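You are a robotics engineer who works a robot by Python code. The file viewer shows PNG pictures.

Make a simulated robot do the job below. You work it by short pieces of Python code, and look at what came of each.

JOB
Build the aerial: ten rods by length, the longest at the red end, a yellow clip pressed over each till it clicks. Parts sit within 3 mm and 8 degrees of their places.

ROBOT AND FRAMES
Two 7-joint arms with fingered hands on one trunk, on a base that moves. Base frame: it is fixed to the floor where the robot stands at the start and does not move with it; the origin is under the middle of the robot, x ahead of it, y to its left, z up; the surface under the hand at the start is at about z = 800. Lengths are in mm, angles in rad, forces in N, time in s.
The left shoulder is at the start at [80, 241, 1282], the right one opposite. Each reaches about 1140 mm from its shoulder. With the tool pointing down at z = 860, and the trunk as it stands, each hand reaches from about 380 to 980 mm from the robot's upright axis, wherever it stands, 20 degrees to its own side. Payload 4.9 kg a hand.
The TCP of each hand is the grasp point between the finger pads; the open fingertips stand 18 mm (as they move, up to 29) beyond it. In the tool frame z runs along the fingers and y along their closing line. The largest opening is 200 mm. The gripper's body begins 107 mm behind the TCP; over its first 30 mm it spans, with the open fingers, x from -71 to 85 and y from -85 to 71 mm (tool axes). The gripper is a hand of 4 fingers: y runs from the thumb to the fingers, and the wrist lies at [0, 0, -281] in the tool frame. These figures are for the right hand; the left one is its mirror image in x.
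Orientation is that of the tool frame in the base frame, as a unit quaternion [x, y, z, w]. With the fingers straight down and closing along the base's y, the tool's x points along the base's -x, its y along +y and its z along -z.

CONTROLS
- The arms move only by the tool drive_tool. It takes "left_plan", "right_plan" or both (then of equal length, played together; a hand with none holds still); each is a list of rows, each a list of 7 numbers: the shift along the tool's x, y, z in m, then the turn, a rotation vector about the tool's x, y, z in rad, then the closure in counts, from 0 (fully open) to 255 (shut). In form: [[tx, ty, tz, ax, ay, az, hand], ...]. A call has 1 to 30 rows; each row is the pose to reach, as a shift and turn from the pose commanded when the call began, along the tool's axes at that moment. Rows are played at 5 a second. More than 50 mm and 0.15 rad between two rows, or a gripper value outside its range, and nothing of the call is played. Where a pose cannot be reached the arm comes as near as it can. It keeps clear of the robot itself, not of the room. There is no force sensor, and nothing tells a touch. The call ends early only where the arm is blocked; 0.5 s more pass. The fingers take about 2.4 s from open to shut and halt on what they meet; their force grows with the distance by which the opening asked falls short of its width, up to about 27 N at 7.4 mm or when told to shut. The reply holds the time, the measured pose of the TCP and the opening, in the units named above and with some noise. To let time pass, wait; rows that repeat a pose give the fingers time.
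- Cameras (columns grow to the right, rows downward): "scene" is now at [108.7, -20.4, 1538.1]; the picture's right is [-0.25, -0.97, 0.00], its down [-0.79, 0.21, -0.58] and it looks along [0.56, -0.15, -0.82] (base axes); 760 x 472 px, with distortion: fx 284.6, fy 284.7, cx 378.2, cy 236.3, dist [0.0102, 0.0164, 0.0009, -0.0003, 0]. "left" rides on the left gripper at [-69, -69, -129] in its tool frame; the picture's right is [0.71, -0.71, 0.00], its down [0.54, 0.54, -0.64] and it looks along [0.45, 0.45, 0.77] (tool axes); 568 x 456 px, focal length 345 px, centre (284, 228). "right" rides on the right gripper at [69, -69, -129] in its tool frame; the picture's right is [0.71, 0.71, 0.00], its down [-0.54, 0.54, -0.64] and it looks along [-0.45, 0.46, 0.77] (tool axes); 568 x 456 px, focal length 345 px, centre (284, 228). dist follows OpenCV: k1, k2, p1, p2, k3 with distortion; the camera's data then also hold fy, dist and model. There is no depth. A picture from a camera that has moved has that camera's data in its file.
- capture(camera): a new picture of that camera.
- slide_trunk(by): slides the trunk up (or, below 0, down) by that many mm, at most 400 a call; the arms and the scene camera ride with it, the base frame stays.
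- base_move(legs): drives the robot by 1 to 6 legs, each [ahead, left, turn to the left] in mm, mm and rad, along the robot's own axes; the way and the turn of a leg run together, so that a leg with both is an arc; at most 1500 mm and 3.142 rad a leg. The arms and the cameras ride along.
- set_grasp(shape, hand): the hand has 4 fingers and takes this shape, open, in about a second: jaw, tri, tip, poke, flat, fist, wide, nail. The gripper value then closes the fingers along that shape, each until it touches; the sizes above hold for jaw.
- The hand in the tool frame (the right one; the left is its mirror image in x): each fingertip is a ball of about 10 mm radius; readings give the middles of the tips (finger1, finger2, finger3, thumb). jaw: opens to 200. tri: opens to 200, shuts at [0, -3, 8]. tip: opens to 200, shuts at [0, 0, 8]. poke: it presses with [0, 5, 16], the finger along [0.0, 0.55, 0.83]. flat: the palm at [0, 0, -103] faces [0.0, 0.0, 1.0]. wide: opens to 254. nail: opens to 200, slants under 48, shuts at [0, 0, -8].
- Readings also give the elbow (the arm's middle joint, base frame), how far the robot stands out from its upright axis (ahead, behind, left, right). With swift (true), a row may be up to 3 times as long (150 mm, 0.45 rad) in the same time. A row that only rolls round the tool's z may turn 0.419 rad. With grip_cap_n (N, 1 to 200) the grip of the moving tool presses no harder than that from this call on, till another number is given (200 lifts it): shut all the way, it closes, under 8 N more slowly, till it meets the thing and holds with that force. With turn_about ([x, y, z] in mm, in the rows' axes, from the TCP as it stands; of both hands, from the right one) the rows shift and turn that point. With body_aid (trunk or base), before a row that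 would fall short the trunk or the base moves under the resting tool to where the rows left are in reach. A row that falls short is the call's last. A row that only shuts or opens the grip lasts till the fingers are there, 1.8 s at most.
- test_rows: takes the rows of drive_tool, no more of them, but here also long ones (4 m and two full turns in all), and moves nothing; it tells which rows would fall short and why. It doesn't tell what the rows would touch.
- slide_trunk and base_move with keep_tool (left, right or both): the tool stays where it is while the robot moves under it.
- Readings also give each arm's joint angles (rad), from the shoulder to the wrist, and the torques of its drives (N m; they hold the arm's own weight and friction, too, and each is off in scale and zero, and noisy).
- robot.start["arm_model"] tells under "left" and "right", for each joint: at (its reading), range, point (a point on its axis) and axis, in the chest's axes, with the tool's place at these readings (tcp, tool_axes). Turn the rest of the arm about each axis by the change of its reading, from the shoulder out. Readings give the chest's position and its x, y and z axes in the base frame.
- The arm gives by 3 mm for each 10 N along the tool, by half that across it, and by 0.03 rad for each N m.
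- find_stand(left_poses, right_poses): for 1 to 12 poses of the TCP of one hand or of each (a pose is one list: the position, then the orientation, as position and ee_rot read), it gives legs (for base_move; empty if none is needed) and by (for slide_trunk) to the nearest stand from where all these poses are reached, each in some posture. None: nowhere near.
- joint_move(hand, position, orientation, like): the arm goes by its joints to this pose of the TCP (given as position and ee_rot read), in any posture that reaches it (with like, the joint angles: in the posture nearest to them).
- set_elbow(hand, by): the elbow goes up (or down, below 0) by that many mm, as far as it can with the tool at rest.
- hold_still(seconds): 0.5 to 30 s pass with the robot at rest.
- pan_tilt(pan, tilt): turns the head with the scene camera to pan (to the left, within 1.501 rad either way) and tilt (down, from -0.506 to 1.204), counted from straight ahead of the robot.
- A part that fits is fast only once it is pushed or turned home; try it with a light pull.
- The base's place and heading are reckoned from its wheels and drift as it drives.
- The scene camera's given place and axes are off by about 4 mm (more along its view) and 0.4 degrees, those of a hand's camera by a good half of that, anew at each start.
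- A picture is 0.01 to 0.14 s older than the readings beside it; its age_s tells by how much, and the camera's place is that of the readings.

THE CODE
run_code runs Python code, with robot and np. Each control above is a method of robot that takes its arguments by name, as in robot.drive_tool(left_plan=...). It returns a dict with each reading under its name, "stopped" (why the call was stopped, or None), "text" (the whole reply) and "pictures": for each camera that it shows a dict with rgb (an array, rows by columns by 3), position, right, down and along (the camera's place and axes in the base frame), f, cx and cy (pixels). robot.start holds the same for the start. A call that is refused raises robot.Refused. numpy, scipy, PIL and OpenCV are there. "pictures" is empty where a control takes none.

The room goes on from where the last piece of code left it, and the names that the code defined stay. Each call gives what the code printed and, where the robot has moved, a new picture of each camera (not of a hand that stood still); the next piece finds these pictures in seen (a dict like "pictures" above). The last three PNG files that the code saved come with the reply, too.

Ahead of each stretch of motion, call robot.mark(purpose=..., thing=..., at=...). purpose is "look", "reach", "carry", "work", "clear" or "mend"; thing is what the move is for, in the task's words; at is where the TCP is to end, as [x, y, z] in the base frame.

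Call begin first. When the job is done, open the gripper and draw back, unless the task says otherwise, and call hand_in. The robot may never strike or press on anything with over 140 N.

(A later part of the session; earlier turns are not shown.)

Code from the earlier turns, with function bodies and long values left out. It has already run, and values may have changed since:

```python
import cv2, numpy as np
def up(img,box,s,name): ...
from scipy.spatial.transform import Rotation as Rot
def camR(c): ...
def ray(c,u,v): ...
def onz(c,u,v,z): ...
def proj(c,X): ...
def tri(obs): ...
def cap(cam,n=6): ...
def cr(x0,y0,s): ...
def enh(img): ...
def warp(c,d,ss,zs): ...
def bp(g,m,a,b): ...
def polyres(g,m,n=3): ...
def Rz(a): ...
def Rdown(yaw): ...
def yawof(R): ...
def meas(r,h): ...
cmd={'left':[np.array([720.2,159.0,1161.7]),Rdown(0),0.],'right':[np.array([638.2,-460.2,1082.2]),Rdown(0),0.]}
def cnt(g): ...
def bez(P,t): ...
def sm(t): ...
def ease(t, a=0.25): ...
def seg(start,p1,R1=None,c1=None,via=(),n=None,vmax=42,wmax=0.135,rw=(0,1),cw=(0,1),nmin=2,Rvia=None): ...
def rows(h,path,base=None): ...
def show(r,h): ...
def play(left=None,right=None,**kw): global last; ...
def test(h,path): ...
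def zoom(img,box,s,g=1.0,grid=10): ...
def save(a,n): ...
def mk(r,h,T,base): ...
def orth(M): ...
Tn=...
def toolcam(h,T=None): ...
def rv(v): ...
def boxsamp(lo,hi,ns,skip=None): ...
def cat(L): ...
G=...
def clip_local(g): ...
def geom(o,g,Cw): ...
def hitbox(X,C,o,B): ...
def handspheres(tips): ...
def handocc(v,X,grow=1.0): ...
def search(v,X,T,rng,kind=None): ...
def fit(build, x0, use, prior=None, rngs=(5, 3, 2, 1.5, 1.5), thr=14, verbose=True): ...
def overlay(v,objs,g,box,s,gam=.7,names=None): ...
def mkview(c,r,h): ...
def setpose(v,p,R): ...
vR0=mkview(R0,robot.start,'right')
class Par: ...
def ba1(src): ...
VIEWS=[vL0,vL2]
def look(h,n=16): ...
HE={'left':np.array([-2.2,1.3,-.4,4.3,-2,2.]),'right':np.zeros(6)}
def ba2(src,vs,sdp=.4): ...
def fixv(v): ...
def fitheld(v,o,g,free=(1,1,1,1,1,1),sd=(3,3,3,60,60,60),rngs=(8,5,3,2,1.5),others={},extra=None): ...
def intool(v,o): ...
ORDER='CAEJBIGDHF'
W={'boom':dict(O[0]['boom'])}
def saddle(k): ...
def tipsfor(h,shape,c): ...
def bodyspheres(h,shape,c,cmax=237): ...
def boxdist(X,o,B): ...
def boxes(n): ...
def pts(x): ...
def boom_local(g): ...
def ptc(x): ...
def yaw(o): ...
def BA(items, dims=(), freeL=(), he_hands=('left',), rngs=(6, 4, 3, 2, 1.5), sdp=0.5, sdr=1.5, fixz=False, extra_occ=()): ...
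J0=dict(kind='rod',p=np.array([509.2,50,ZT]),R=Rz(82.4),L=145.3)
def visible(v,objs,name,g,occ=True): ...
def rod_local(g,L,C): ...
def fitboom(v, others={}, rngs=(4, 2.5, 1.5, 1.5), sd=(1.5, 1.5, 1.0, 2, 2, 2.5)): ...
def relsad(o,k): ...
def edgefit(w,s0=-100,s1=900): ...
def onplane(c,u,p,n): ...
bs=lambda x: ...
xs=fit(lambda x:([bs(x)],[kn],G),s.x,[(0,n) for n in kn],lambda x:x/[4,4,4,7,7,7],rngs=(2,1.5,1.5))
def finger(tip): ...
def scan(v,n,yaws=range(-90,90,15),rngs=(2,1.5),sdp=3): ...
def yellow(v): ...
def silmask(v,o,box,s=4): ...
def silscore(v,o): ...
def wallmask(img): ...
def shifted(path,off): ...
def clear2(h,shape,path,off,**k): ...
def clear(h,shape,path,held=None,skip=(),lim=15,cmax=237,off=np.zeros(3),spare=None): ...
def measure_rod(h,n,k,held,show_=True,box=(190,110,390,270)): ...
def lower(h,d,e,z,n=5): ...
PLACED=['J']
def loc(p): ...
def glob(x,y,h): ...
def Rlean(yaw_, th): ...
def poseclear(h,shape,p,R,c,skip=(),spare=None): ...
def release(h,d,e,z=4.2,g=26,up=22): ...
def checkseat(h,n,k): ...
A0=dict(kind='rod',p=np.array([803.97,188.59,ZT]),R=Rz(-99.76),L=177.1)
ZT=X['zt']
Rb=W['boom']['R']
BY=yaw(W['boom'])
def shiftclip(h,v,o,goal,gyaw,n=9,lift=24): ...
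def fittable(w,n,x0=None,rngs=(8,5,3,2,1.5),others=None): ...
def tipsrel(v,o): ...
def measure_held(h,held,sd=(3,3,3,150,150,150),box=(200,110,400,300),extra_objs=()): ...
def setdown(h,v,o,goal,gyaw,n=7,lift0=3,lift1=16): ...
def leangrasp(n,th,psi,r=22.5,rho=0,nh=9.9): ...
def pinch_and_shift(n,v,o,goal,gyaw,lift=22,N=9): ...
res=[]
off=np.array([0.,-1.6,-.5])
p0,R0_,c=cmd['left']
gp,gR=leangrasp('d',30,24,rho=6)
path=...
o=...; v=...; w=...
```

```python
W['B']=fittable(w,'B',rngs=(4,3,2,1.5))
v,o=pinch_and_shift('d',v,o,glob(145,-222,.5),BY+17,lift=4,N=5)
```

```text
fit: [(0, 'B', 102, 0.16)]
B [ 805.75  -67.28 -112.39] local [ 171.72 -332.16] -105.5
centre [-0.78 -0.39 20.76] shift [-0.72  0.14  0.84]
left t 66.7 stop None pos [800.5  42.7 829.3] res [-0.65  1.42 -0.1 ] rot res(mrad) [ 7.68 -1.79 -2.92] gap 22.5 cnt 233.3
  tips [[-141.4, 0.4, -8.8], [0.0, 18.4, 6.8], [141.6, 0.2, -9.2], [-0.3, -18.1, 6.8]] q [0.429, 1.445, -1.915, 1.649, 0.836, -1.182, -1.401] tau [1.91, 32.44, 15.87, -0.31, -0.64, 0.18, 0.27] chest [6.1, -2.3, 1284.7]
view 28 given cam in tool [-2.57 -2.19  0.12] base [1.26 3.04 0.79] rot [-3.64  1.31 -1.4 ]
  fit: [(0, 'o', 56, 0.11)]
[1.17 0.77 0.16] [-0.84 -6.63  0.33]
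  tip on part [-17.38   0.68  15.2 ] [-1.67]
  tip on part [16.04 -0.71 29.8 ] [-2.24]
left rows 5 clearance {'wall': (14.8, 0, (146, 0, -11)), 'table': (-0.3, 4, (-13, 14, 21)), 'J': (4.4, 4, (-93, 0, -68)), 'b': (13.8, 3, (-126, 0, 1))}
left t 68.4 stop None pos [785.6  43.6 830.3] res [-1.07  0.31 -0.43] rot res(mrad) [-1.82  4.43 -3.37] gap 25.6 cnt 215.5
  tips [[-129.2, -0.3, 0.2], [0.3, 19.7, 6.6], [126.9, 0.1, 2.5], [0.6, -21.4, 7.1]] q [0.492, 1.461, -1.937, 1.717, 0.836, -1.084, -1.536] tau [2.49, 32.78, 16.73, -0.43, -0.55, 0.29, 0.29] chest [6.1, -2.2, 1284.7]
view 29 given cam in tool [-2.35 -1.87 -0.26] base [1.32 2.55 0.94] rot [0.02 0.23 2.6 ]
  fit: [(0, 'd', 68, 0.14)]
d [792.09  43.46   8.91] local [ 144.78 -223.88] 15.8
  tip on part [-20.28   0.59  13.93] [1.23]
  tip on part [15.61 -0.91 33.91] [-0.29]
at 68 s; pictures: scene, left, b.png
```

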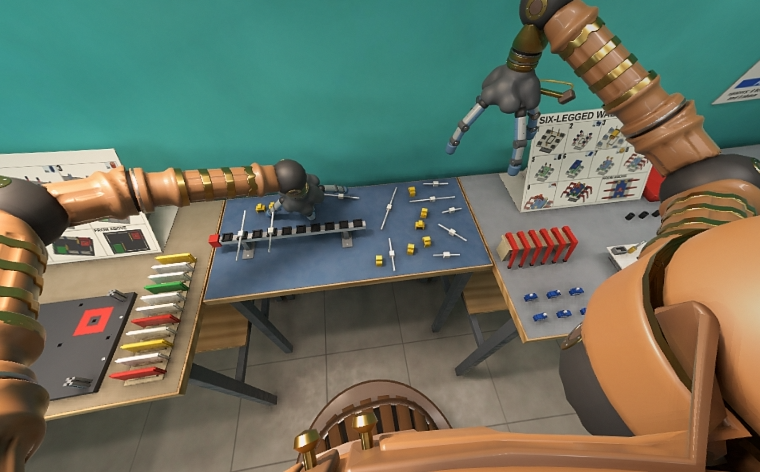

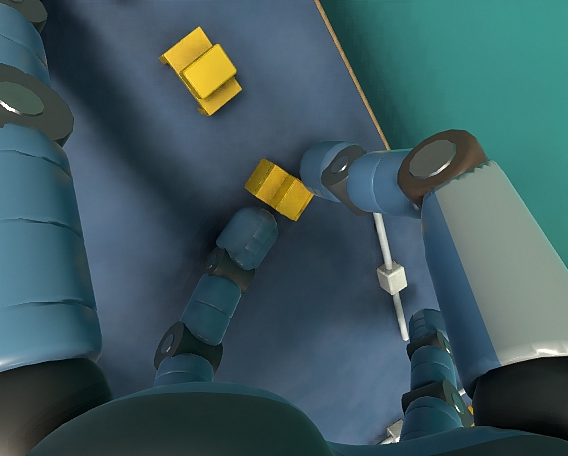

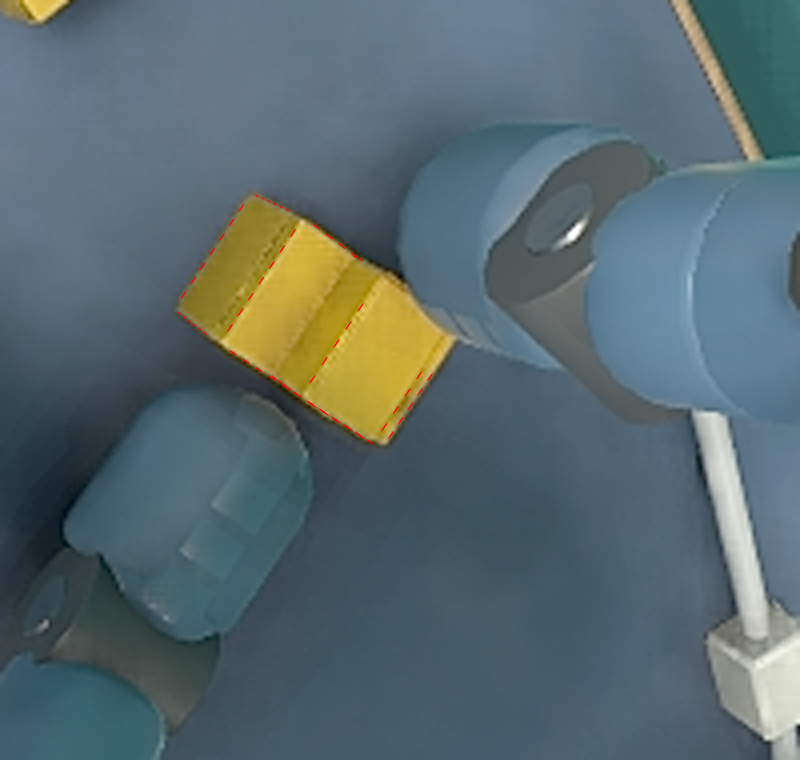

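```python
# scene camera again on the start picture, with the original places of the known parts
c0_=dict(W['c'],p=np.array([843.7,95.9,ZT]),R=Rz(-19.2));d0_=dict(W['d'],p=np.array([806.4,43.4,ZT]),R=Rz(20.8))
kn={'boom':W['boom'],'J':dict(J0,p=np.array([509.06,50.97,ZT]),R=Rz(82.8)),'A':dict(A0,p=np.array([804.2,189,ZT]),R=Rz(-99.7)),'B':W['B'],'c':c0_,'d':d0_}
xs=fit(lambda x:([bs(x)],[kn],G),xs,[(0,n) for n in kn],lambda x:x/[4,4,4,7,7,7],rngs=(2,1.5,1.5));print(xs);wS=bs(xs)
def fitrod(w,n,rngs=(2,1.5,1.5),freeL=True):
    o=W[n];x0=np.array([*o['p'][:2],yaw(o),o['L']])
    bld=lambda x:([w],[{n:dict(o,p=np.array([x[0],x[1],ZT]),R=Rz(x[2]),L=x[3])}],G)
    x=fit(bld,x0,[(0,n)],lambda x:(x-x0)/[8,8,20,5 if freeL else .01],rngs=rngs,verbose=False);return bld(x)[1][0][n]
for n in 'CDEFGHI':
    W[n]=fitrod(wS,n);print(n,W[n]['p'],round(yaw(W[n]),1),round(W[n]['L'],1))
wR=fixv(vR0)
save(overlay(wR,{k:W[k] for k in 'BCDEFGHIefghi'},G,(190,0,540,350),4,1),'a.png')
```

```text
fit: [(0, 'boom', 473, 0.12), (0, 'J', 99, 0.13), (0, 'A', 101, 0.15), (0, 'B', 105, 0.13), (0, 'c', 118, 0.29), (0, 'd', 121, 0.17)]
[ 1.16 -0.34  7.3   2.89 11.35 -2.13]
C [ 713.4  -216.8   800.93] 148.8 192.7
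D [ 778.52 -410.47  800.93] -103.4 91.4
E [ 711.55 -372.15  800.93] -97.1 159.9
F [ 647.19 -418.32  800.93] -89.5 69.2
G [ 562.81 -382.95  800.93] -143.5 103.1
H [ 488.31 -332.99  800.93] -103.5 79.2
I [ 533.54 -173.71  800.93] 171.5 113.3
at 68 s; pictures: a.png
```

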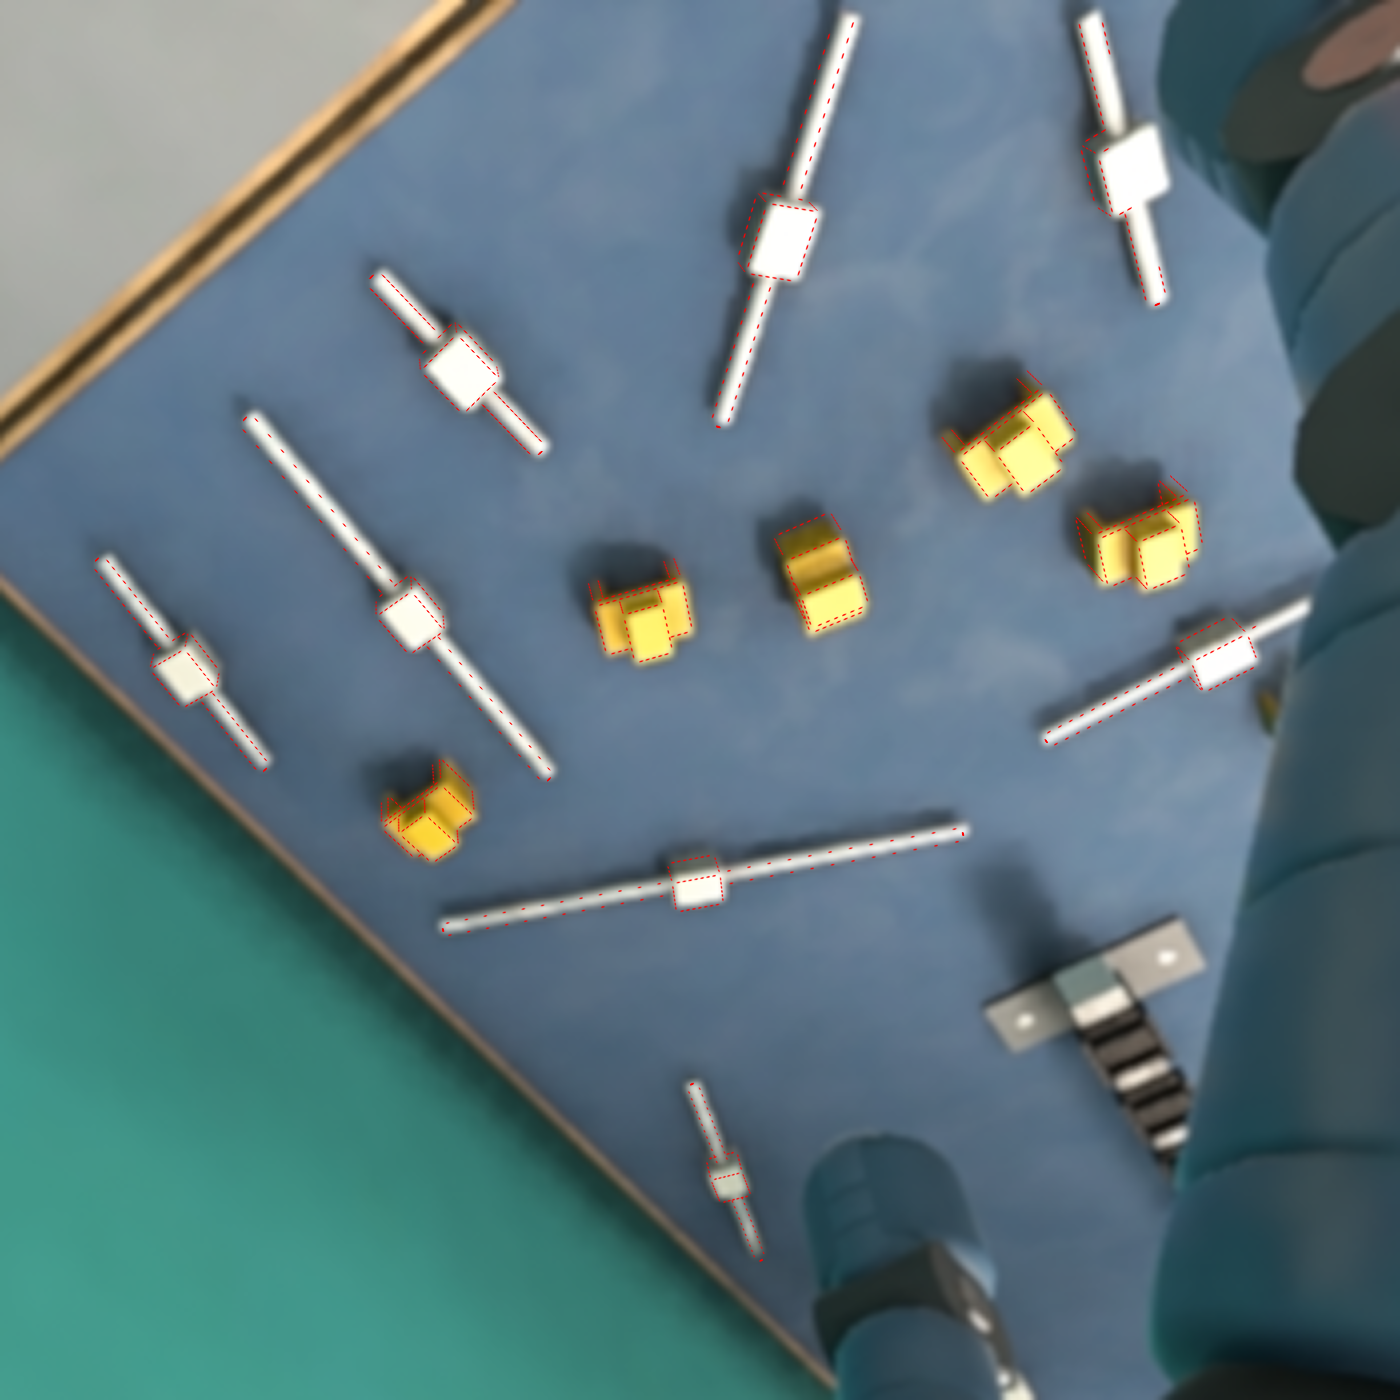

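```python
for n in 'CDEFGHI':
    q=fitrod(wR,n,rngs=(3,2,1.5));print(n,q['p']-W[n]['p'],round(yaw(q),1),round(q['L'],1));W[n]=q
for n in 'efghi':W[n]=fittable(wR,n,rngs=(3,2,1.5))
for n,u,z in (('rack near-left',(509,268),ZT),('rack left',(497,252),ZT),('rack top',(508,232),ZT+60),('poster R bl',(521,212),ZT),('poster R stand back',(503,174),ZT),('poster L br',(160,251),ZT),('poster L stand',(178,205),ZT),('blue',(530,297),ZT+10)):
    print(n,onz(wS,*u,z),loc(onz(wS,*u,z))[:2])
print('poster R top-left ray',[onz(wS,540,113,z).round() for z in (950,1000,1050)],'poster L top right',[onz(wS,113,148,z).round() for z in (950,1000,1050)])
for n in 'CEBIGDHF':
    y0=yaw(W[n]);print(n,loc(W[n]['p'])[:2],round((y0-BY+90)%180-90,1),poseclear('right','tip',W[n]['p']+[0,0,19.7],Rdown(y0),cnt(21),skip=n))
for sk in (8,12,14,16,18):print(sk,poseclear('right','tip',W['C']['p']+[0,0,19.7],Rdown(yaw(W['C'])-180-sk),cnt(24),skip='C'))
```

```text
C [-1.65 -0.99  0.  ] 148.7 195.2
D [-2.05 -0.02  0.  ] -103.3 89.3
E [-1.91 -0.39  0.  ] -97.0 159.0
F [-1.34  0.73  0.  ] -89.8 69.3
G [-0.89  0.9   0.  ] -143.9 101.7
H [-0.05  0.02  0.  ] -103.1 80.0
I [-0.74 -1.28  0.  ] 172.0 116.0
  fit: [(0, 'e', 113, 0.29)]
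e [ 758.84 -313.82  -97.96] local [ 154.94 -582.57] -91.0
  fit: [(0, 'f', 95, 0.25)]
f [ 656.77 -322.33 -116.18] local [  54.65 -603.34] -109.2
  fit: [(0, 'g', 87, 0.3)]
g [ 610.01 -290.92  -14.81] local [   4.43 -577.81] -7.9
  fit: [(0, 'h', 95, 0.27)]
h [ 546.66 -289.78  -92.  ] local [ -58.58 -584.34] -85.1
  fit: [(0, 'i', 109, 0.29)]
i [ 533.31 -234.11 -114.02] local [ -78.56 -530.69] -107.1
rack near-left [ 400.5  -495.92  800.93] [-178.77 -806.62]
rack left [ 459.41 -488.67  800.93] [-121.17 -792.3 ]
rack top [ 485.7  -515.66  860.93] [ -91.81 -815.92]
poster R bl [ 582.25 -642.97  800.93] [  19.42 -930.63]
poster R stand back [ 763.54 -675.42  800.93] [ 203.3  -940.94]
poster L br [724.69 502.44 800.93] [ 22.43 223.6 ]
poster L stand [907.68 474.79 800.93] [207.41 218.26]
blue [ 302.16 -499.1   810.93] [-276.   -821.65]
poster R top-left ray [array([ 882., -825.,  950.]), array([ 817., -758., 1000.]), array([ 752., -690., 1050.])] poster L top right [array([1048.,  595.,  950.]), array([ 969.,  543., 1000.]), array([ 891.,  492., 1050.])]
C [  96.59 -492.93] -24.4 {'wall': -16.2, 'table': 1.7}
E [ 113.2  -646.79] 89.9 {'table': 1.7, 'C': 10.3}
B [ 171.72 -332.16] 74.5 {'wall': -19.7, 'table': 1.7}
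I [ -86.22 -472.06] -1.1 {'table': 1.7, 'i': 1.5, 'j': -0.9}
G [ -32.29 -674.08] 43.0 {'table': 1.7, 'f': 11.7}
D [ 184.13 -676.38] 83.7 {'wall': -33.9, 'table': 1.7}
H [-111.34 -634.26] 83.8 {'table': 1.7, 'I': 10.4}
F [  55.32 -699.23] -82.8 {'table': 1.7}
8 {'wall': -6.6, 'table': 1.7}
12 {'wall': -0.8, 'table': 1.7}
14 {'wall': 2.3, 'table': 1.7}
16 {'wall': 5.5, 'table': 1.7}
18 {'wall': 8.9, 'table': 1.7}
at 68 s; pictures: none, as the robot has not moved
```

```python
for n,(c_,hs) in {'rackR':((-150,-900),(45,108,60)),'posterR':((115,-1120),(100,190,280)),'posterL':((120,420),(100,200,280))}.items():
    W[n]=dict(kind='box',p=glob(c_[0],c_[1],0),R=Rb,B=np.array([[[-hs[0],-hs[1],0],[hs[0],hs[1],hs[2]]]],float))
_boxes=boxes
def boxes(n):return W[n]['B'] if W[n]['kind']=='box' else _boxes(n)
p0,R0_,c=cmd['left'];park=np.array([470,530,985.])
path=seg(cmd['left'],park,Rdown(-97),cnt(28),via=[p0-R0_[:,2]*45+[0,0,40],p0+[-40,0,260],[600,300,1040]],rw=(.15,1),Rvia=Rlean(-180,14),vmax=45,wmax=.145,cw=(.5,.6))
print(clear('left','tip',path,off=off));test('left',path)
```

```text
left rows 31 clearance {'table': (1.6, 0, (0, 25, 8)), 'J': (4.9, 1, (-98, 0, -62)), 'd': (4.7, 0, (0, 25, 8))}
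4.7
31 every row is in reach
left fingertips at the last pose, as now bent (base frame): [[453.0, 402.0, 986.0], [492.0, 527.0, 979.0], [488.0, 655.0, 986.0], [448.0, 533.0, 979.0]]
at 68 s; pictures: scene
```

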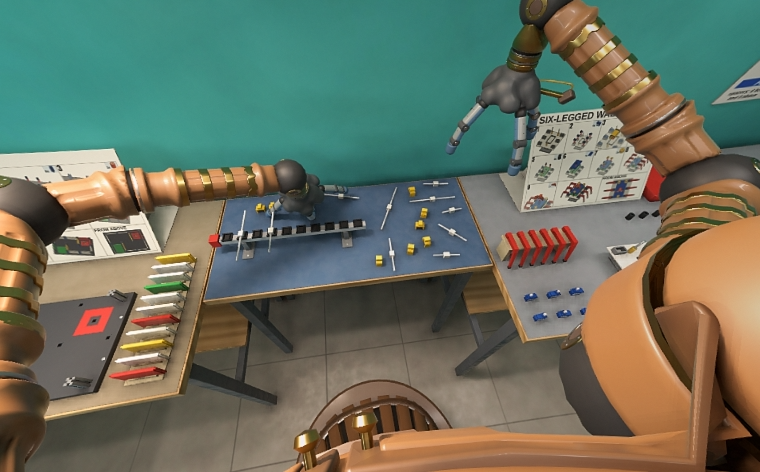

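```python
path=seg(cmd['left'],park,Rdown(-135),cnt(28),via=[p0-R0_[:,2]*40+[0,0,50],p0+[-40,0,260],[600,300,1040]],rw=(.15,1),Rvia=Rlean(-198,14),vmax=45,wmax=.145,cw=(.5,.6))
if clear('left','tip',path,off=off)>3:
    robot.mark(purpose='clear',thing='yellow clips',at=list(map(float,park)))
    r=play(left=path)
    tgt=W['E']['p']+[0,0,55]
    robot.mark(purpose='reach',thing='rod (159 mm)',at=list(map(float,tgt)))
    last=robot.set_grasp(shape='tip',hand='right');print(last['right_position'],last['right_fingertips'])
    p0=cmd['right'][0]
    path=seg(cmd['right'],tgt,Rdown(yaw(W['E'])),cnt(24),via=[p0+[-10,40,-70],tgt+[-15,-5,90]],rw=(0,.8),cw=(0,.7),vmax=30)
    if clear('right','tip',path,lim=25)>8:
        r=play(right=path,grip_cap_n=200)
        v=look('right',30);w=fixv(v)
        save(overlay(w,{k:W[k] for k in 'DEFCefg'},G,(0,0,568,456),2.5),'a.png')
```

```text
left rows 25 clearance {'table': (2.1, 0, (0, 25, 8)), 'J': (5.0, 0, (-98, 0, -62)), 'd': (4.7, 0, (0, 25, 8))}
left t 74.6 stop None pos [469.6 530.3 984.8] res [-0.4  0.3 -0.2] rot res(mrad) [-0.45  6.31 -1.36] gap 27.8 cnt 219.3
  tips [[-145.7, 0.4, -12.5], [-0.2, 22.5, 7.3], [144.9, 0.3, -11.8], [-0.3, -22.7, 8.4]] q [1.653, 1.574, -1.602, 2.15, 1.557, -1.545, -0.29] tau [1.74, 26.8, 15.85, -1.32, 0.21, 0.15, 0.36] chest [3.8, 0.5, 1279.8]
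[638.5, -459.1, 1082.0] [[144.0, 0.1, -10.6], [-0.4, 108.7, 7.5], [-144.3, -0.2, -10.4], [0.6, -109.9, 7.9]]
right rows 20 clearance {'wall': (15.4, 1, (-146, 0, -11))}
right t 80.5 stop None pos [ 708.1 -370.9  858.3] res [-1.54  1.64  2.37] rot res(mrad) [-1.32  1.5   1.28] gap 24.8 cnt 224.4
  tips [[146.3, -0.4, -12.6], [0.3, 20.9, 7.7], [-145.2, 0.0, -13.1], [0.2, -21.8, 7.7]] q [1.0, 1.3, -1.609, 1.618, 1.297, -1.546, 0.747] tau [-2.52, 31.45, 17.58, 2.44, -0.02, -0.31, 0.12] chest [4.0, -0.0, 1282.9]
view 30 given cam in tool [ 0.33 -0.32 -0.51] base [-0.28  0.37  0.51] rot [-1.3   2.08  1.37]
at 81 s; pictures: scene, right, left, a.png
```

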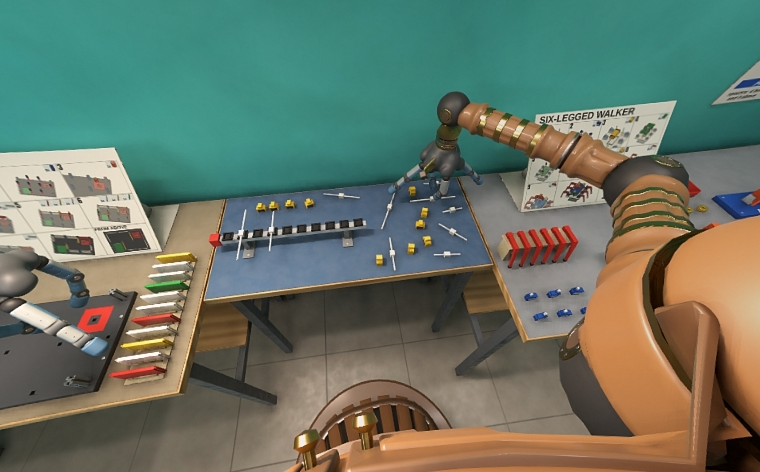

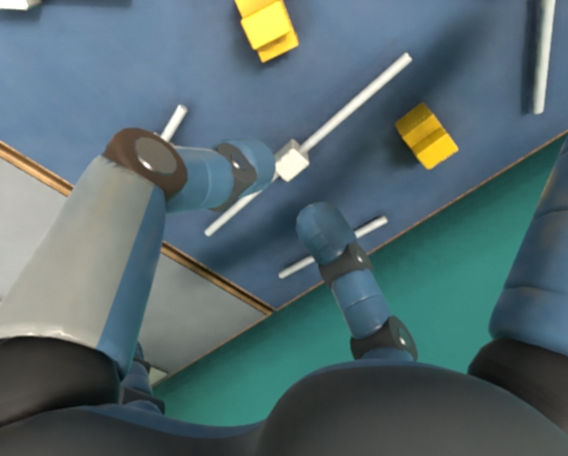

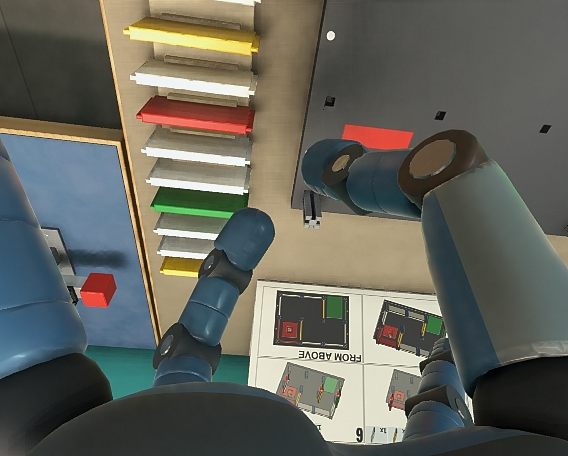

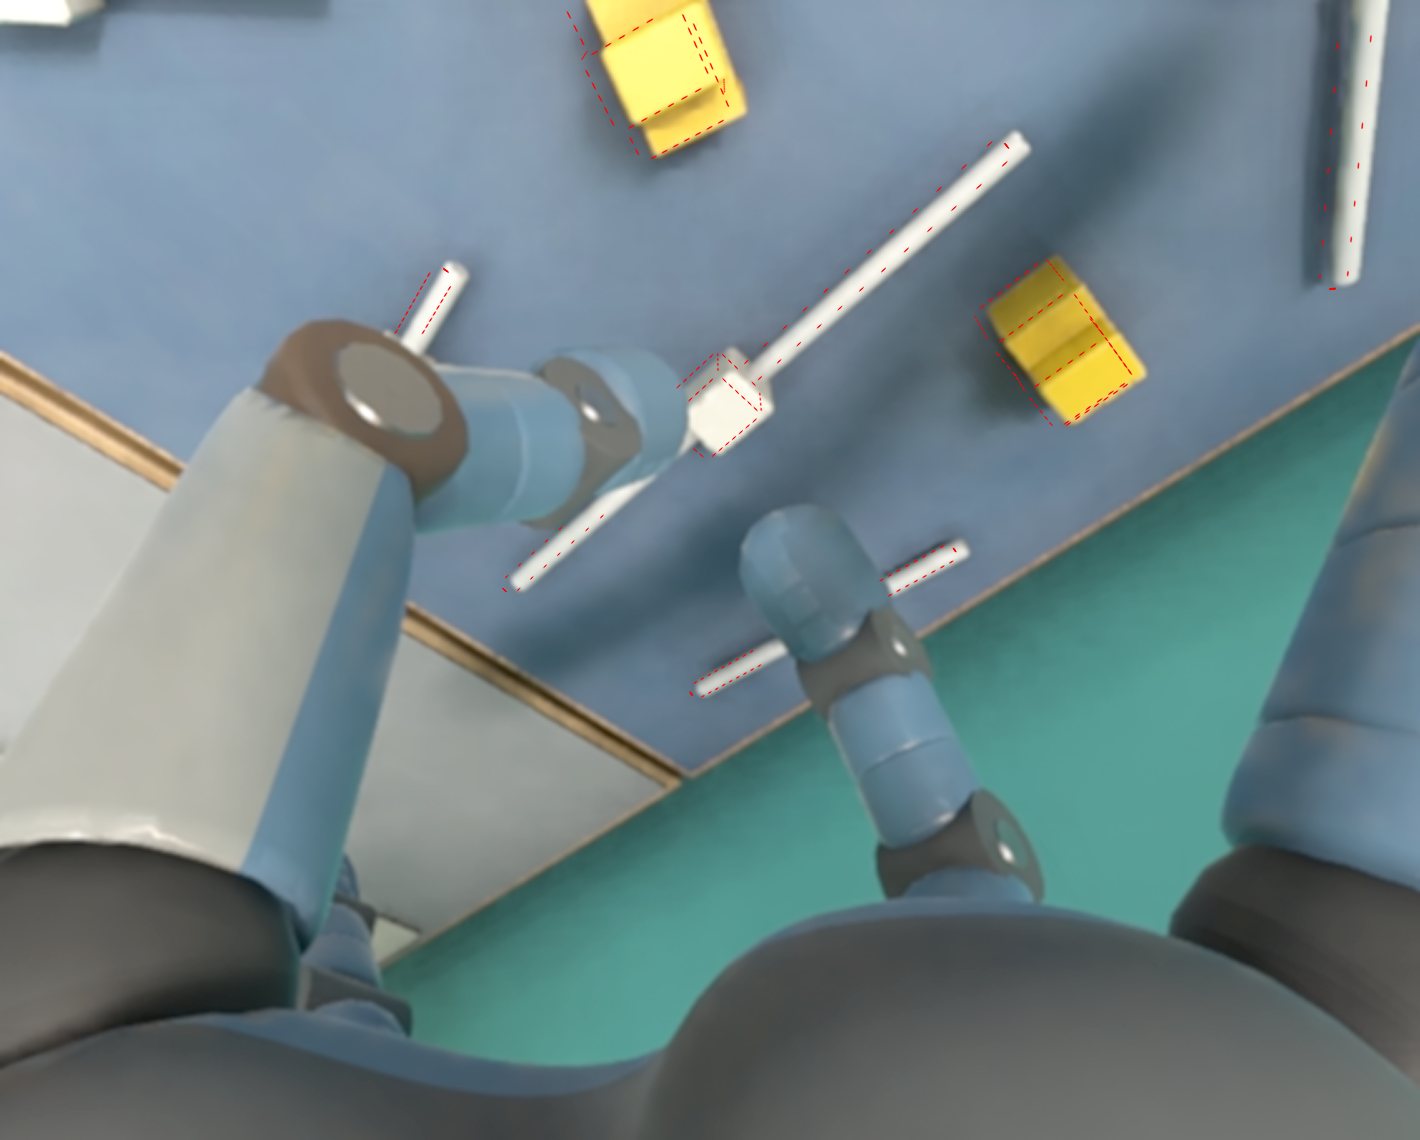

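```python
PALM={'left':([0,20,100,190,290,330,568],[372,360,352,374,408,432,415]),'right':([0,100,200,260,290,330,400,470,568],[398,392,418,412,372,355,355,328,330])}
def handocc(v,X,grow=1.0):
    if 'tips' not in v:return np.zeros(len(X),bool)
    h=v['hand'];he=HE[h];Sp=handspheres(v['tips']);C=v['position'];P=(Sp[:,:3]-Tn[h][0]-he[:3])@(rv(he[3:]/1e3)@Tn[h][1])@camR(v).T+C
    d=X-C;Ln=np.linalg.norm(d,axis=1);d/=Ln[:,None];t=np.clip(d@(P-C).T,0,Ln[:,None]-3)
    dist2=((P-C)**2).sum(1)[None]-2*t*(d@(P-C).T)+t*t
    u=proj(v,X);palm=u[:,1]>np.interp(u[:,0],*PALM[h])
    return (dist2<(Sp[:,3]+grow)**2).any(1)|palm
v30=VIEWS[30];HE['right']=np.array([-2.,0,0,0,0,0])
print(proj(fixv(v30),W['E']['p']+[0,0,13]),proj(v30,W['E']['p']+[0,0,13]))
HE['right']=np.array([-2.5,-1,0,0,0,0.])
(V,O,g),X=BA([(vR0,{k:W[k] for k in 'CDEFGHIefghi'}),(v30,{k:W[k] for k in 'DEFCef'})],freeL='CDEFGHI',he_hands=('right',),rngs=(8,5,3,2,1.5),fixz=True)
save(overlay(V[1],O[1],g,(130,0,568,300),3,1),'a.png')
```

```text
[[287.   164.91]] [[284.51 167.1 ]]
  fit: [(0, 'C', 95, 0.11), (0, 'D', 100, 0.13), (0, 'E', 93, 0.13), (0, 'F', 99, 0.16), (0, 'G', 91, 0.11), (0, 'H', 84, 0.2), (0, 'I', 84, 0.14), (0, 'e', 113, 0.32), (0, 'f', 96, 0.27), (0, 'g', 87, 0.29), (0, 'h', 94, 0.24), (0, 'i', 109, 0.26), (1, 'D', 44, 0.1), (1, 'E', 79, 0.19), (1, 'F', 20, 0.09), (1, 'C', 14, 0.05), (1, 'e', 75, 0.16), (1, 'f', 41, 0.23)]
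   zt [800.94] +- [0.3]
   heright [-3.11  0.66  0.77  0.37  1.35  0.15] +- [0.75 0.84 0.67 1.74 1.64 3.71]
   C300 [ 713.46 -219.11  148.55  194.16] +- [1.06 0.81 0.26 0.55]
   D629 [ 777.75 -411.07 -103.43   89.74] +- [0.72 0.67 0.26 0.33]
   E966 [ 711.46 -372.81  -97.16  158.55] +- [0.7  0.62 0.23 0.38]
   F945 [ 647.95 -418.46  -89.91   67.23] +- [0.66 0.63 0.29 0.39]
   G729 [ 564.3  -382.28 -144.    101.38] +- [0.73 0.79 0.27 0.69]
   H390 [ 490.94 -332.91 -103.1    78.86] +- [0.87 1.05 0.28 0.81]
   I873 [ 535.5  -175.9   171.48  115.48] +- [1.26 1.12 0.41 0.76]
   e323 [ 760.26 -314.63  -97.14] +- [0.81 0.7  0.47]
   f275 [ 658.91 -322.82 -117.36] +- [0.77 0.67 0.55]
   g936 [ 612.32 -291.59  -15.02] +- [0.87 0.78 1.17]
   h841 [ 549.22 -290.41  -92.31] +- [0.91 0.91 0.91]
   i607 [ 535.94 -234.97 -114.31] +- [1.07 1.01 0.95]
   v0 [ 0.05  0.14 -0.57 -0.75  0.81 -0.53] +- [0.49 0.49 0.44 1.37 1.37 1.18]
   v1 [-0.12 -0.13  0.53 -0.7  -0.61  0.51] +- [0.49 0.49 0.43 1.35 1.39 1.19]
at 81 s; pictures: a.png
```

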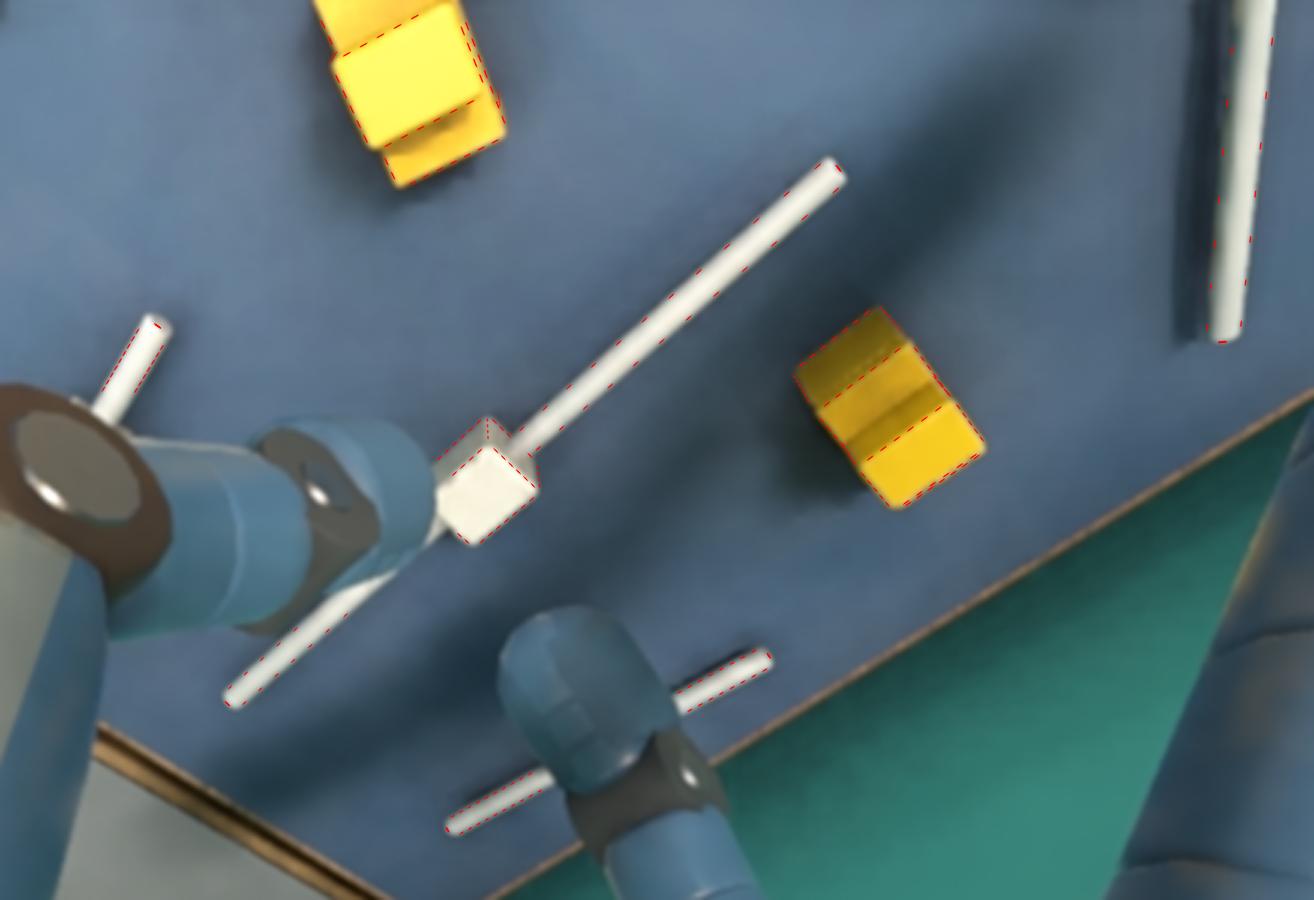

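```python
HE['right']=X['heright'].copy()
for n in 'CDEFGHIefghi':W[n]=dict(O[0][n])
W['F']['L']=69.;W['H']['L']=79.5
def grasp_rod(h,n,tcp,hy=None,g0=None,shift=(0,0),zc=19.6,lagz=.6,minc=0.5):
    o=W[n];off=cmd[h][0]-tcp;goal=o['p']+o['R']@[shift[0],shift[1],0]+[0,0,zc]
    cur=yawof(cmd[h][1]);hy=yaw(o) if hy is None else hy;hy=cur+(hy-cur+90)%180-90
    path=seg(cmd[h],goal+off-[0,0,lagz],Rdown(hy),None if g0 is None else cnt(g0),via=[goal+off+[0,0,20]],n=5,rw=(0,.6),cw=(0,.3))
    if clear(h,'tip',path,off=off)<minc:print('not run');return None,None
    path+=[[path[-1][0],path[-1][1],cnt(11)]]*2
    robot.mark(purpose='reach',thing='rod (%d mm)'%round(o['L']),at=list(map(float,goal)))
    r=play(**{h:path},grip_cap_n=200)
    v=look(h);w=fixv(v);q=fitheld(w,o,G,rngs=(7,4,2,1.5),sd=(3,3,1.5,40,40,100));print(n,'moved',q['p']-o['p'],Rot.from_matrix(o['R'].T@q['R']).as_euler('ZYX',degrees=True),'in tool',intool(v,q)[0]);tipsrel(v,q)
    save(overlay(w,{n:q},G,(170,100,400,290),4,.8),'a.png');W[n]=q
    return v,(n,*intool(v,q))
v,held=grasp_rod('right','E',v30['tcp'][0]+X['v1'][:3])
```

```text
right rows 5 clearance {'E': (4.9, 4, (0, 22, 8)), 'table': (1.0, 4, (0, 22, 8)), 'C': (9.6, 4, (146, 0, -11))}
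right t 83.1 stop None pos [ 710.8 -375.   818.3] res [-2.32 -0.68  1.25] rot res(mrad) [-1.15  4.32  3.35] gap 15.7 cnt 241.0
  tips [[129.0, -0.3, 0.0], [0.1, 14.0, 6.0], [-128.3, -0.1, 0.4], [-0.5, -13.9, 5.8]] q [0.993, 1.265, -1.648, 1.571, 1.264, -1.497, 0.723] tau [-3.27, 31.88, 17.78, 2.95, 0.01, -0.15, 0.19] chest [4.1, -0.0, 1282.5]
view 31 given cam in tool [ 1.   -1.58 -0.93] base [-1.44  1.19  0.93] rot [-1.59 -1.15  1.47]
  fit: [(0, 'o', 74, 0.22)]
E moved [ 0.09 -1.17 -0.75] [ 0.41 -0.78  0.97] in tool [ 1.13  0.69 18.1 ]
  tip on part [ 1.22 13.56 11.81] [-3.51]
  tip on part [  1.72 -14.34  12.59] [-2.73]
at 83 s; pictures: scene, right, a.png
```

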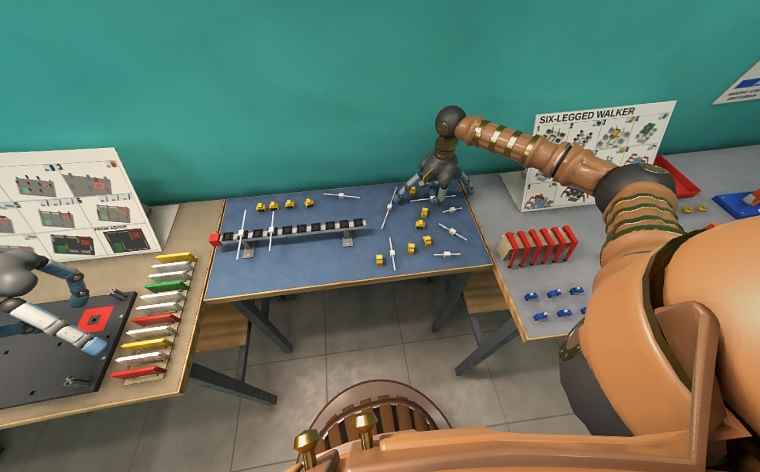

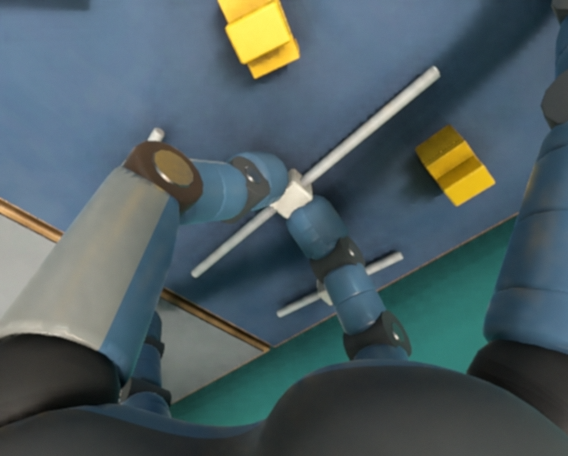

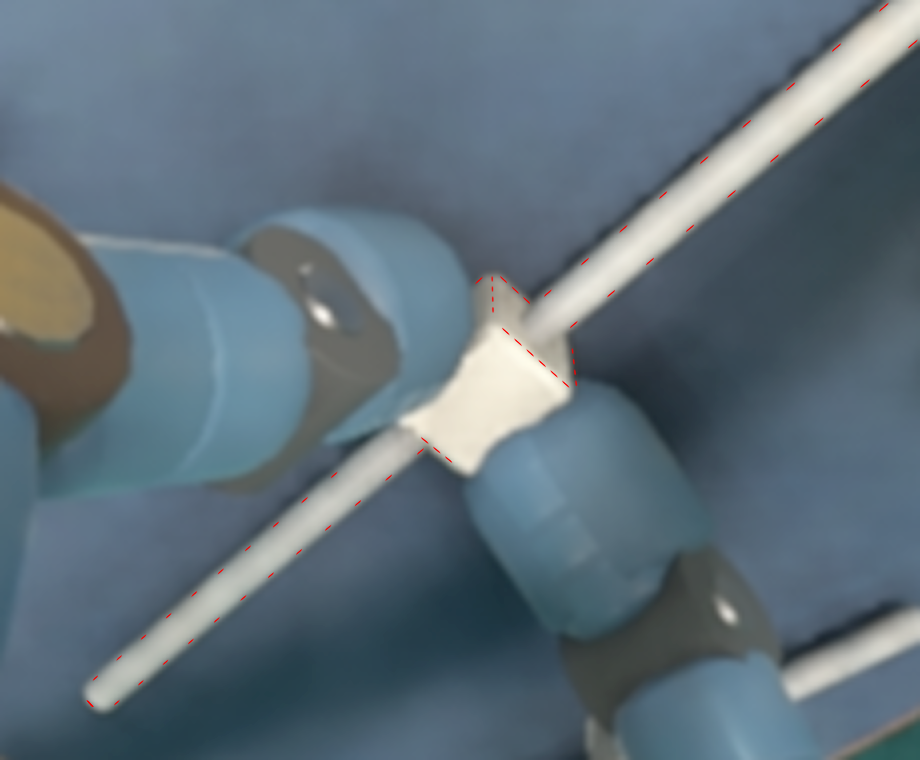

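```python
def carry_rod(h,held,hy,check=True,hover=17.,zt=935.,rw=(.15,.9)):
    n=held[0];k=ORDER.index(n)+1;p0,R0_,c=cmd[h];off=p0-meas(last,h)[0]
    e=np.degrees(np.arctan2((R0_@held[2])[1,0],(R0_@held[2])[0,0]))-yawof(R0_);e=(e+90)%180-90
    R1=Rdown(hy-e);tgt=saddle(k)+[0,0,hover]-R1@held[1]+off*[1,1,0]
    pre=[]
    if check:pre=seg(cmd[h],p0+[0,0,22],n=3)
    s=pre[-1] if pre else cmd[h];dv=(tgt-s[0])*[1,1,0]
    path=seg(s,tgt,R1,via=[np.r_[s[0][:2],zt],np.r_[(s[0]+dv*.15)[:2],zt+15],np.r_[(tgt-dv*.15)[:2],zt+15],np.r_[tgt[:2],zt+8]],rw=rw,vmax=44,wmax=.14)
    if clear(h,'tip',pre+path,held,off=off,spare=(118,5))<1:print('not run');return None
    robot.mark(purpose='carry',thing='rod (%d mm)'%round(W[n]['L']),at=list(map(float,tgt)))
    if pre:
        r=play(**{h:pre});t=r[h+'_fingertips']
        if t[1][1]-t[3][1]<25:print('slipped');return None
        v=look(h,8);p,R=v['tcp'];o=fitheld(fixv(v),dict(W[n],p=p+R@held[1],R=R@held[2]),G,rngs=(5,3,1.5),sd=(2,2,2,30,100,60));print('in tool',intool(v,o)[0],'was',held[1])
        if np.linalg.norm(intool(v,o)[0]-held[1])>2.5:print('moved in the grip');return None
    play(**{h:path});return True
if carry_rod('right',held,BY):
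    v=look('right',24);w=fixv(v);p,R=v['tcp'];o=dict(W['E'],p=p+R@held[1],R=R@held[2])
    save(overlay(w,dict(E=o,boom=W['boom'],A=W['A'],J=W['J'],a=W['a'],b=W['b'],c=W['c']),G,(0,0,568,456),2.7,.7),'a.png')
```

```text
right rows 23 clearance {'table': (2.4, 0, (0, 17, 8)), 'C': (11.1, 0, (146, 0, -11)), 'boom': (12.9, 22, (0, 17, 8)), 'J': (12.6, 22, (0, -17, 8)), 'A': (13.7, 22, (0, 17, 8))}
right t 84.2 stop None pos [ 711.2 -373.8  839.3] res [-1.92  0.52  0.25] rot res(mrad) [-1.32  1.5   3.35] gap 14.8 cnt 241.0
  tips [[114.6, -0.2, 7.1], [0.1, 14.0, 6.0], [-115.6, 0.2, 6.6], [-0.2, -13.7, 7.0]] q [0.997, 1.285, -1.623, 1.593, 1.281, -1.525, 0.731] tau [-3.26, 30.5, 17.51, 2.17, 0.01, -0.39, -0.02] chest [4.1, -0.0, 1282.5]
view 32 given cam in tool [-0.26 -1.86 -1.61] base [-1.88 -0.03  1.61] rot [-2.61 -0.51  1.31]
  fit: [(0, 'o', 73, 0.37)]
in tool [ 1.06 -0.03 18.  ] was [ 1.13  0.69 18.1 ]
right t 88.5 stop None pos [666.7 200.5 903.2] res [-1.9   0.98  2.3 ] rot res(mrad) [-3.62  6.24  2.69] gap 14.9 cnt 241.0
  tips [[114.1, 0.3, 5.3], [0.1, 14.0, 6.0], [-115.6, 0.2, 6.6], [-0.1, -13.9, 5.8]] q [-0.023, 1.393, -1.55, 1.29, 1.395, -1.543, -0.138] tau [-2.39, 35.36, 16.82, 1.25, -0.2, -0.16, 0.23] chest [5.0, 3.5, 1283.3]
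view 33 given cam in tool [0.32 0.88 0.29] base [-0.22  0.91 -0.29] rot [ 0.82 -0.73  2.14]
at 89 s; pictures: scene, right, a.png
```

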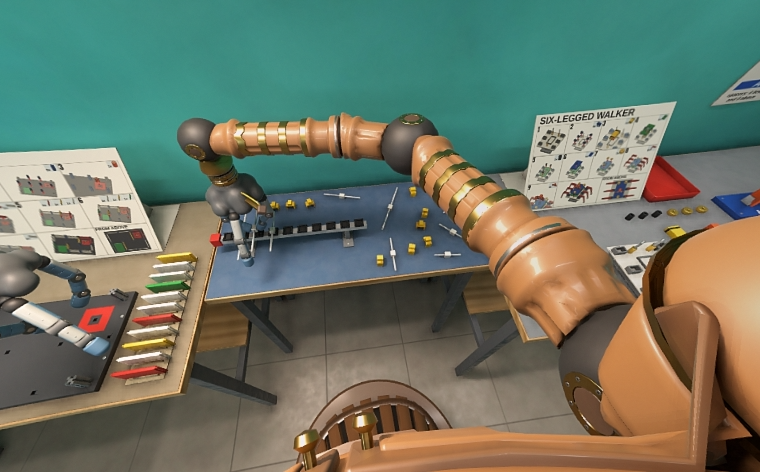

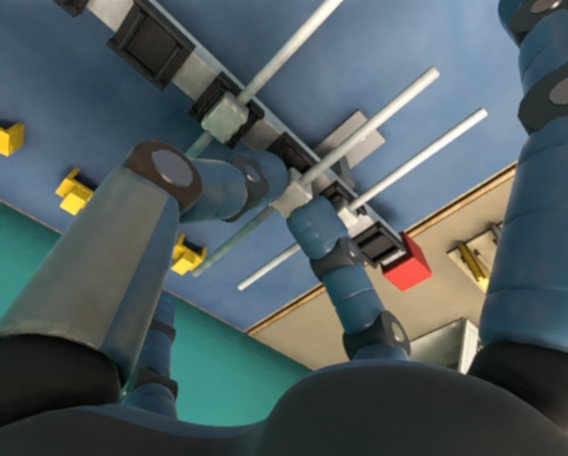

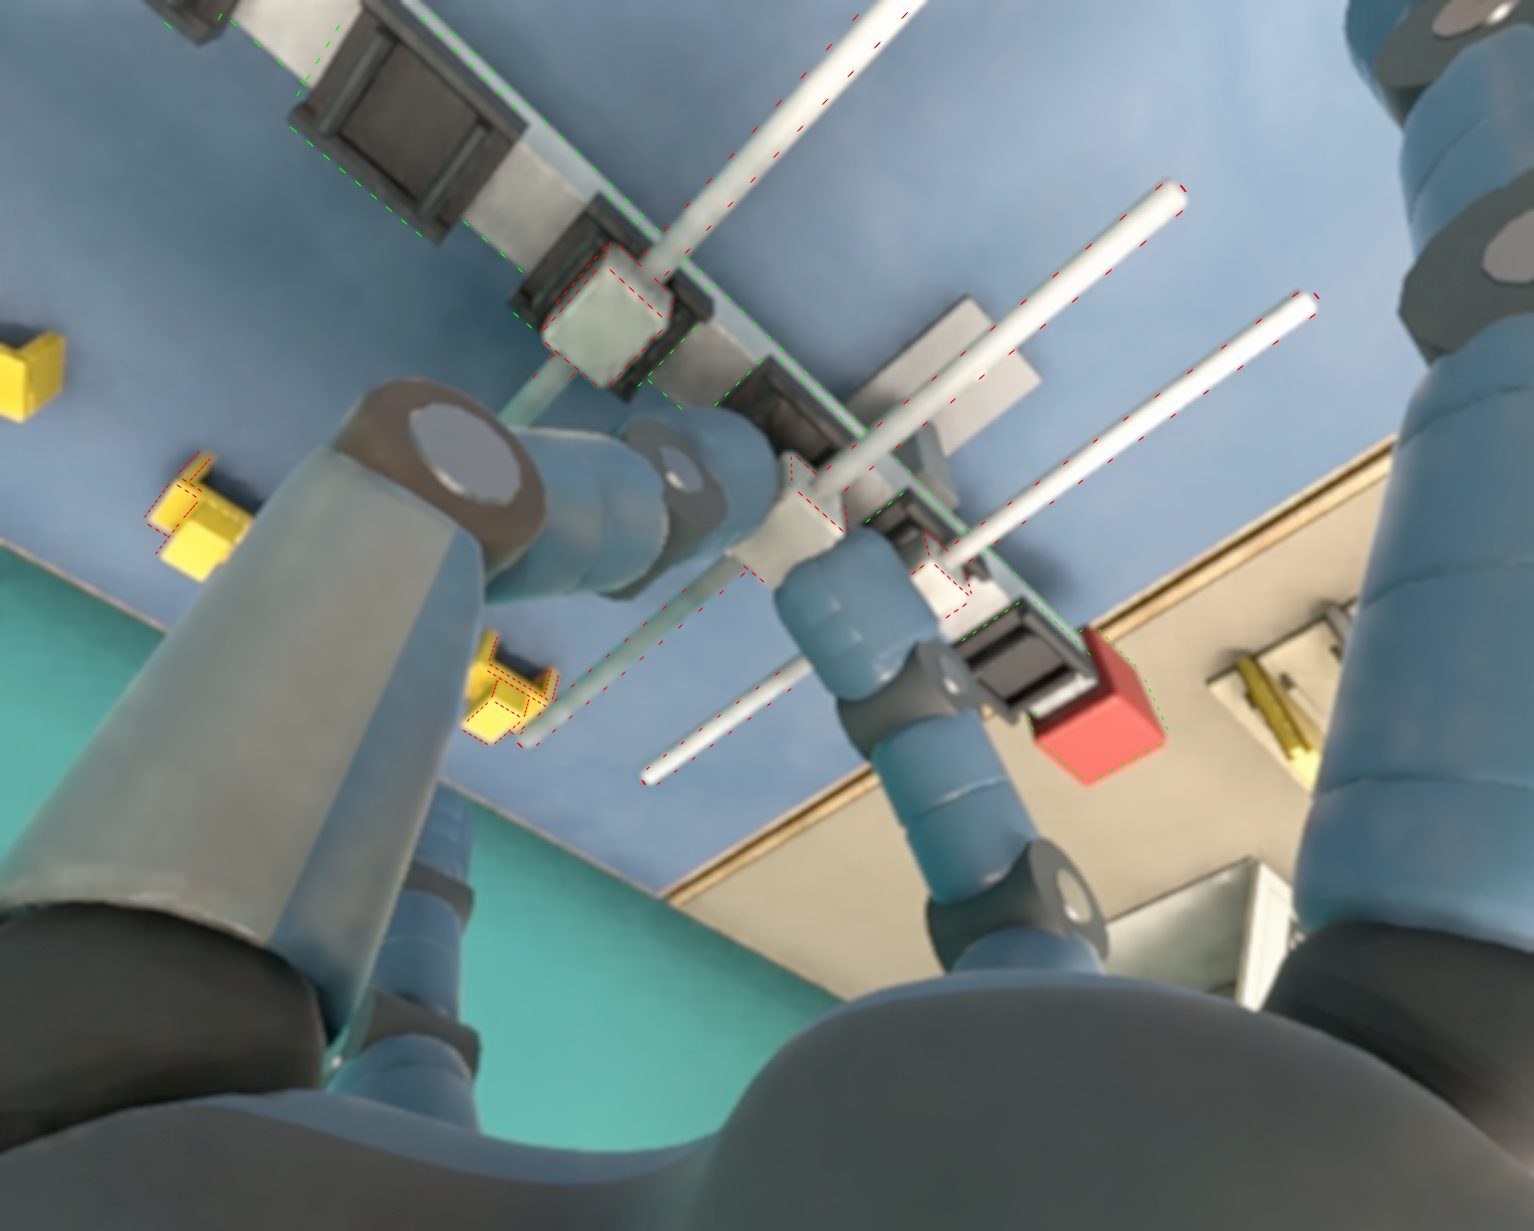

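```python
def place_rod(h,held,first=None):
    n=held[0];k=ORDER.index(n)+1
    w,o,d,e=measure_rod(h,n,k,held,False);held=(n,*intool(w,o))
    if np.abs(d[:2]).max()>8 or abs(e[1])>5:print('unexpected');return None
    path=lower(h,d,e,6.0);robot.mark(purpose='carry',thing='rod (%d mm)'%round(W[n]['L']),at=list(map(float,path[-1][0])))
    play(**{h:path})
    return measure_rod(h,n,k,held)
def finish_rod(h,n,m,g=21,z=3.4):
    w,o,d,e=m;k=ORDER.index(n)+1
    if np.abs(d[:2]).max()>1.8 or abs(e[0])>2.5:print('too far off');return False
    p0,R0_,c=cmd[h];q=p0+Rb@[-d[0],-d[1],0]+[0,0,min(z-d[2],0)];R1=Rz(-e[0])@R0_
    p1=[[q,R1,c],[q,R1,c],[q,R1,cnt(g)],[q,R1,cnt(g)]]+[[q+[0,0,s_],R1,cnt(g)] for s_ in (4,13,22)]
    robot.mark(purpose='clear',thing='rod (%d mm)'%round(W[n]['L']),at=list(map(float,p1[-1][0])))
    play(**{h:p1});W[n]=dict(W[n],p=saddle(k)+[0,0,.8],R=Rb)
    if n not in PLACED:PLACED.append(n)
    return checkseat(h,n,k)[1]
m=place_rod('right',held)
```

```text
view 34 given cam in tool [0.32 0.88 0.29] base [-0.22  0.91 -0.29] rot [ 0.82 -0.73  2.14]
  fit: [(0, 'boom', 159, 0.33)]
  hand pose correction [-1.31 -0.61  2.31 -1.06 -3.64  3.22] sd [0.12 0.12 0.17 1.57 1.85 0.71]
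  fit: [(0, 'o', 68, 0.22)]
E rel saddle [-0.79  0.88 20.42] [ 0.13 -0.78  1.09] in tool [ 0.77  0.87 19.3 ] tips y 0.05
right t 90.0 stop None pos [668.6 198.8 887.1] res [-0.68  0.26  0.62] rot res(mrad) [-1.74  4.12  4.96] gap 14.9 cnt 241.0
  tips [[114.1, 0.3, 5.3], [0.1, 14.0, 6.0], [-115.6, 0.2, 6.6], [-0.1, -13.9, 5.8]] q [-0.019, 1.393, -1.576, 1.286, 1.401, -1.517, -0.138] tau [-3.42, 35.49, 16.65, 1.15, -0.01, -0.28, 0.21] chest [3.9, 3.1, 1279.3]
view 35 given cam in tool [ 2.11 -0.51 -2.47] base [-2.14 -0.24  2.48] rot [-2.17 -1.35 -1.8 ]
  fit: [(0, 'boom', 141, 0.29)]
  hand pose correction [-2.78  0.17  3.12 -0.03 -2.9   3.86] sd [0.16 0.2  0.32 1.56 1.82 0.76]
  fit: [(0, 'o', 67, 0.21)]
E rel saddle [-0.33 -0.18  5.43] [ 0.09 -0.83  1.48] in tool [ 0.86  0.67 19.  ] tips y 0.05
at 90 s; pictures: scene, right, a.png
```

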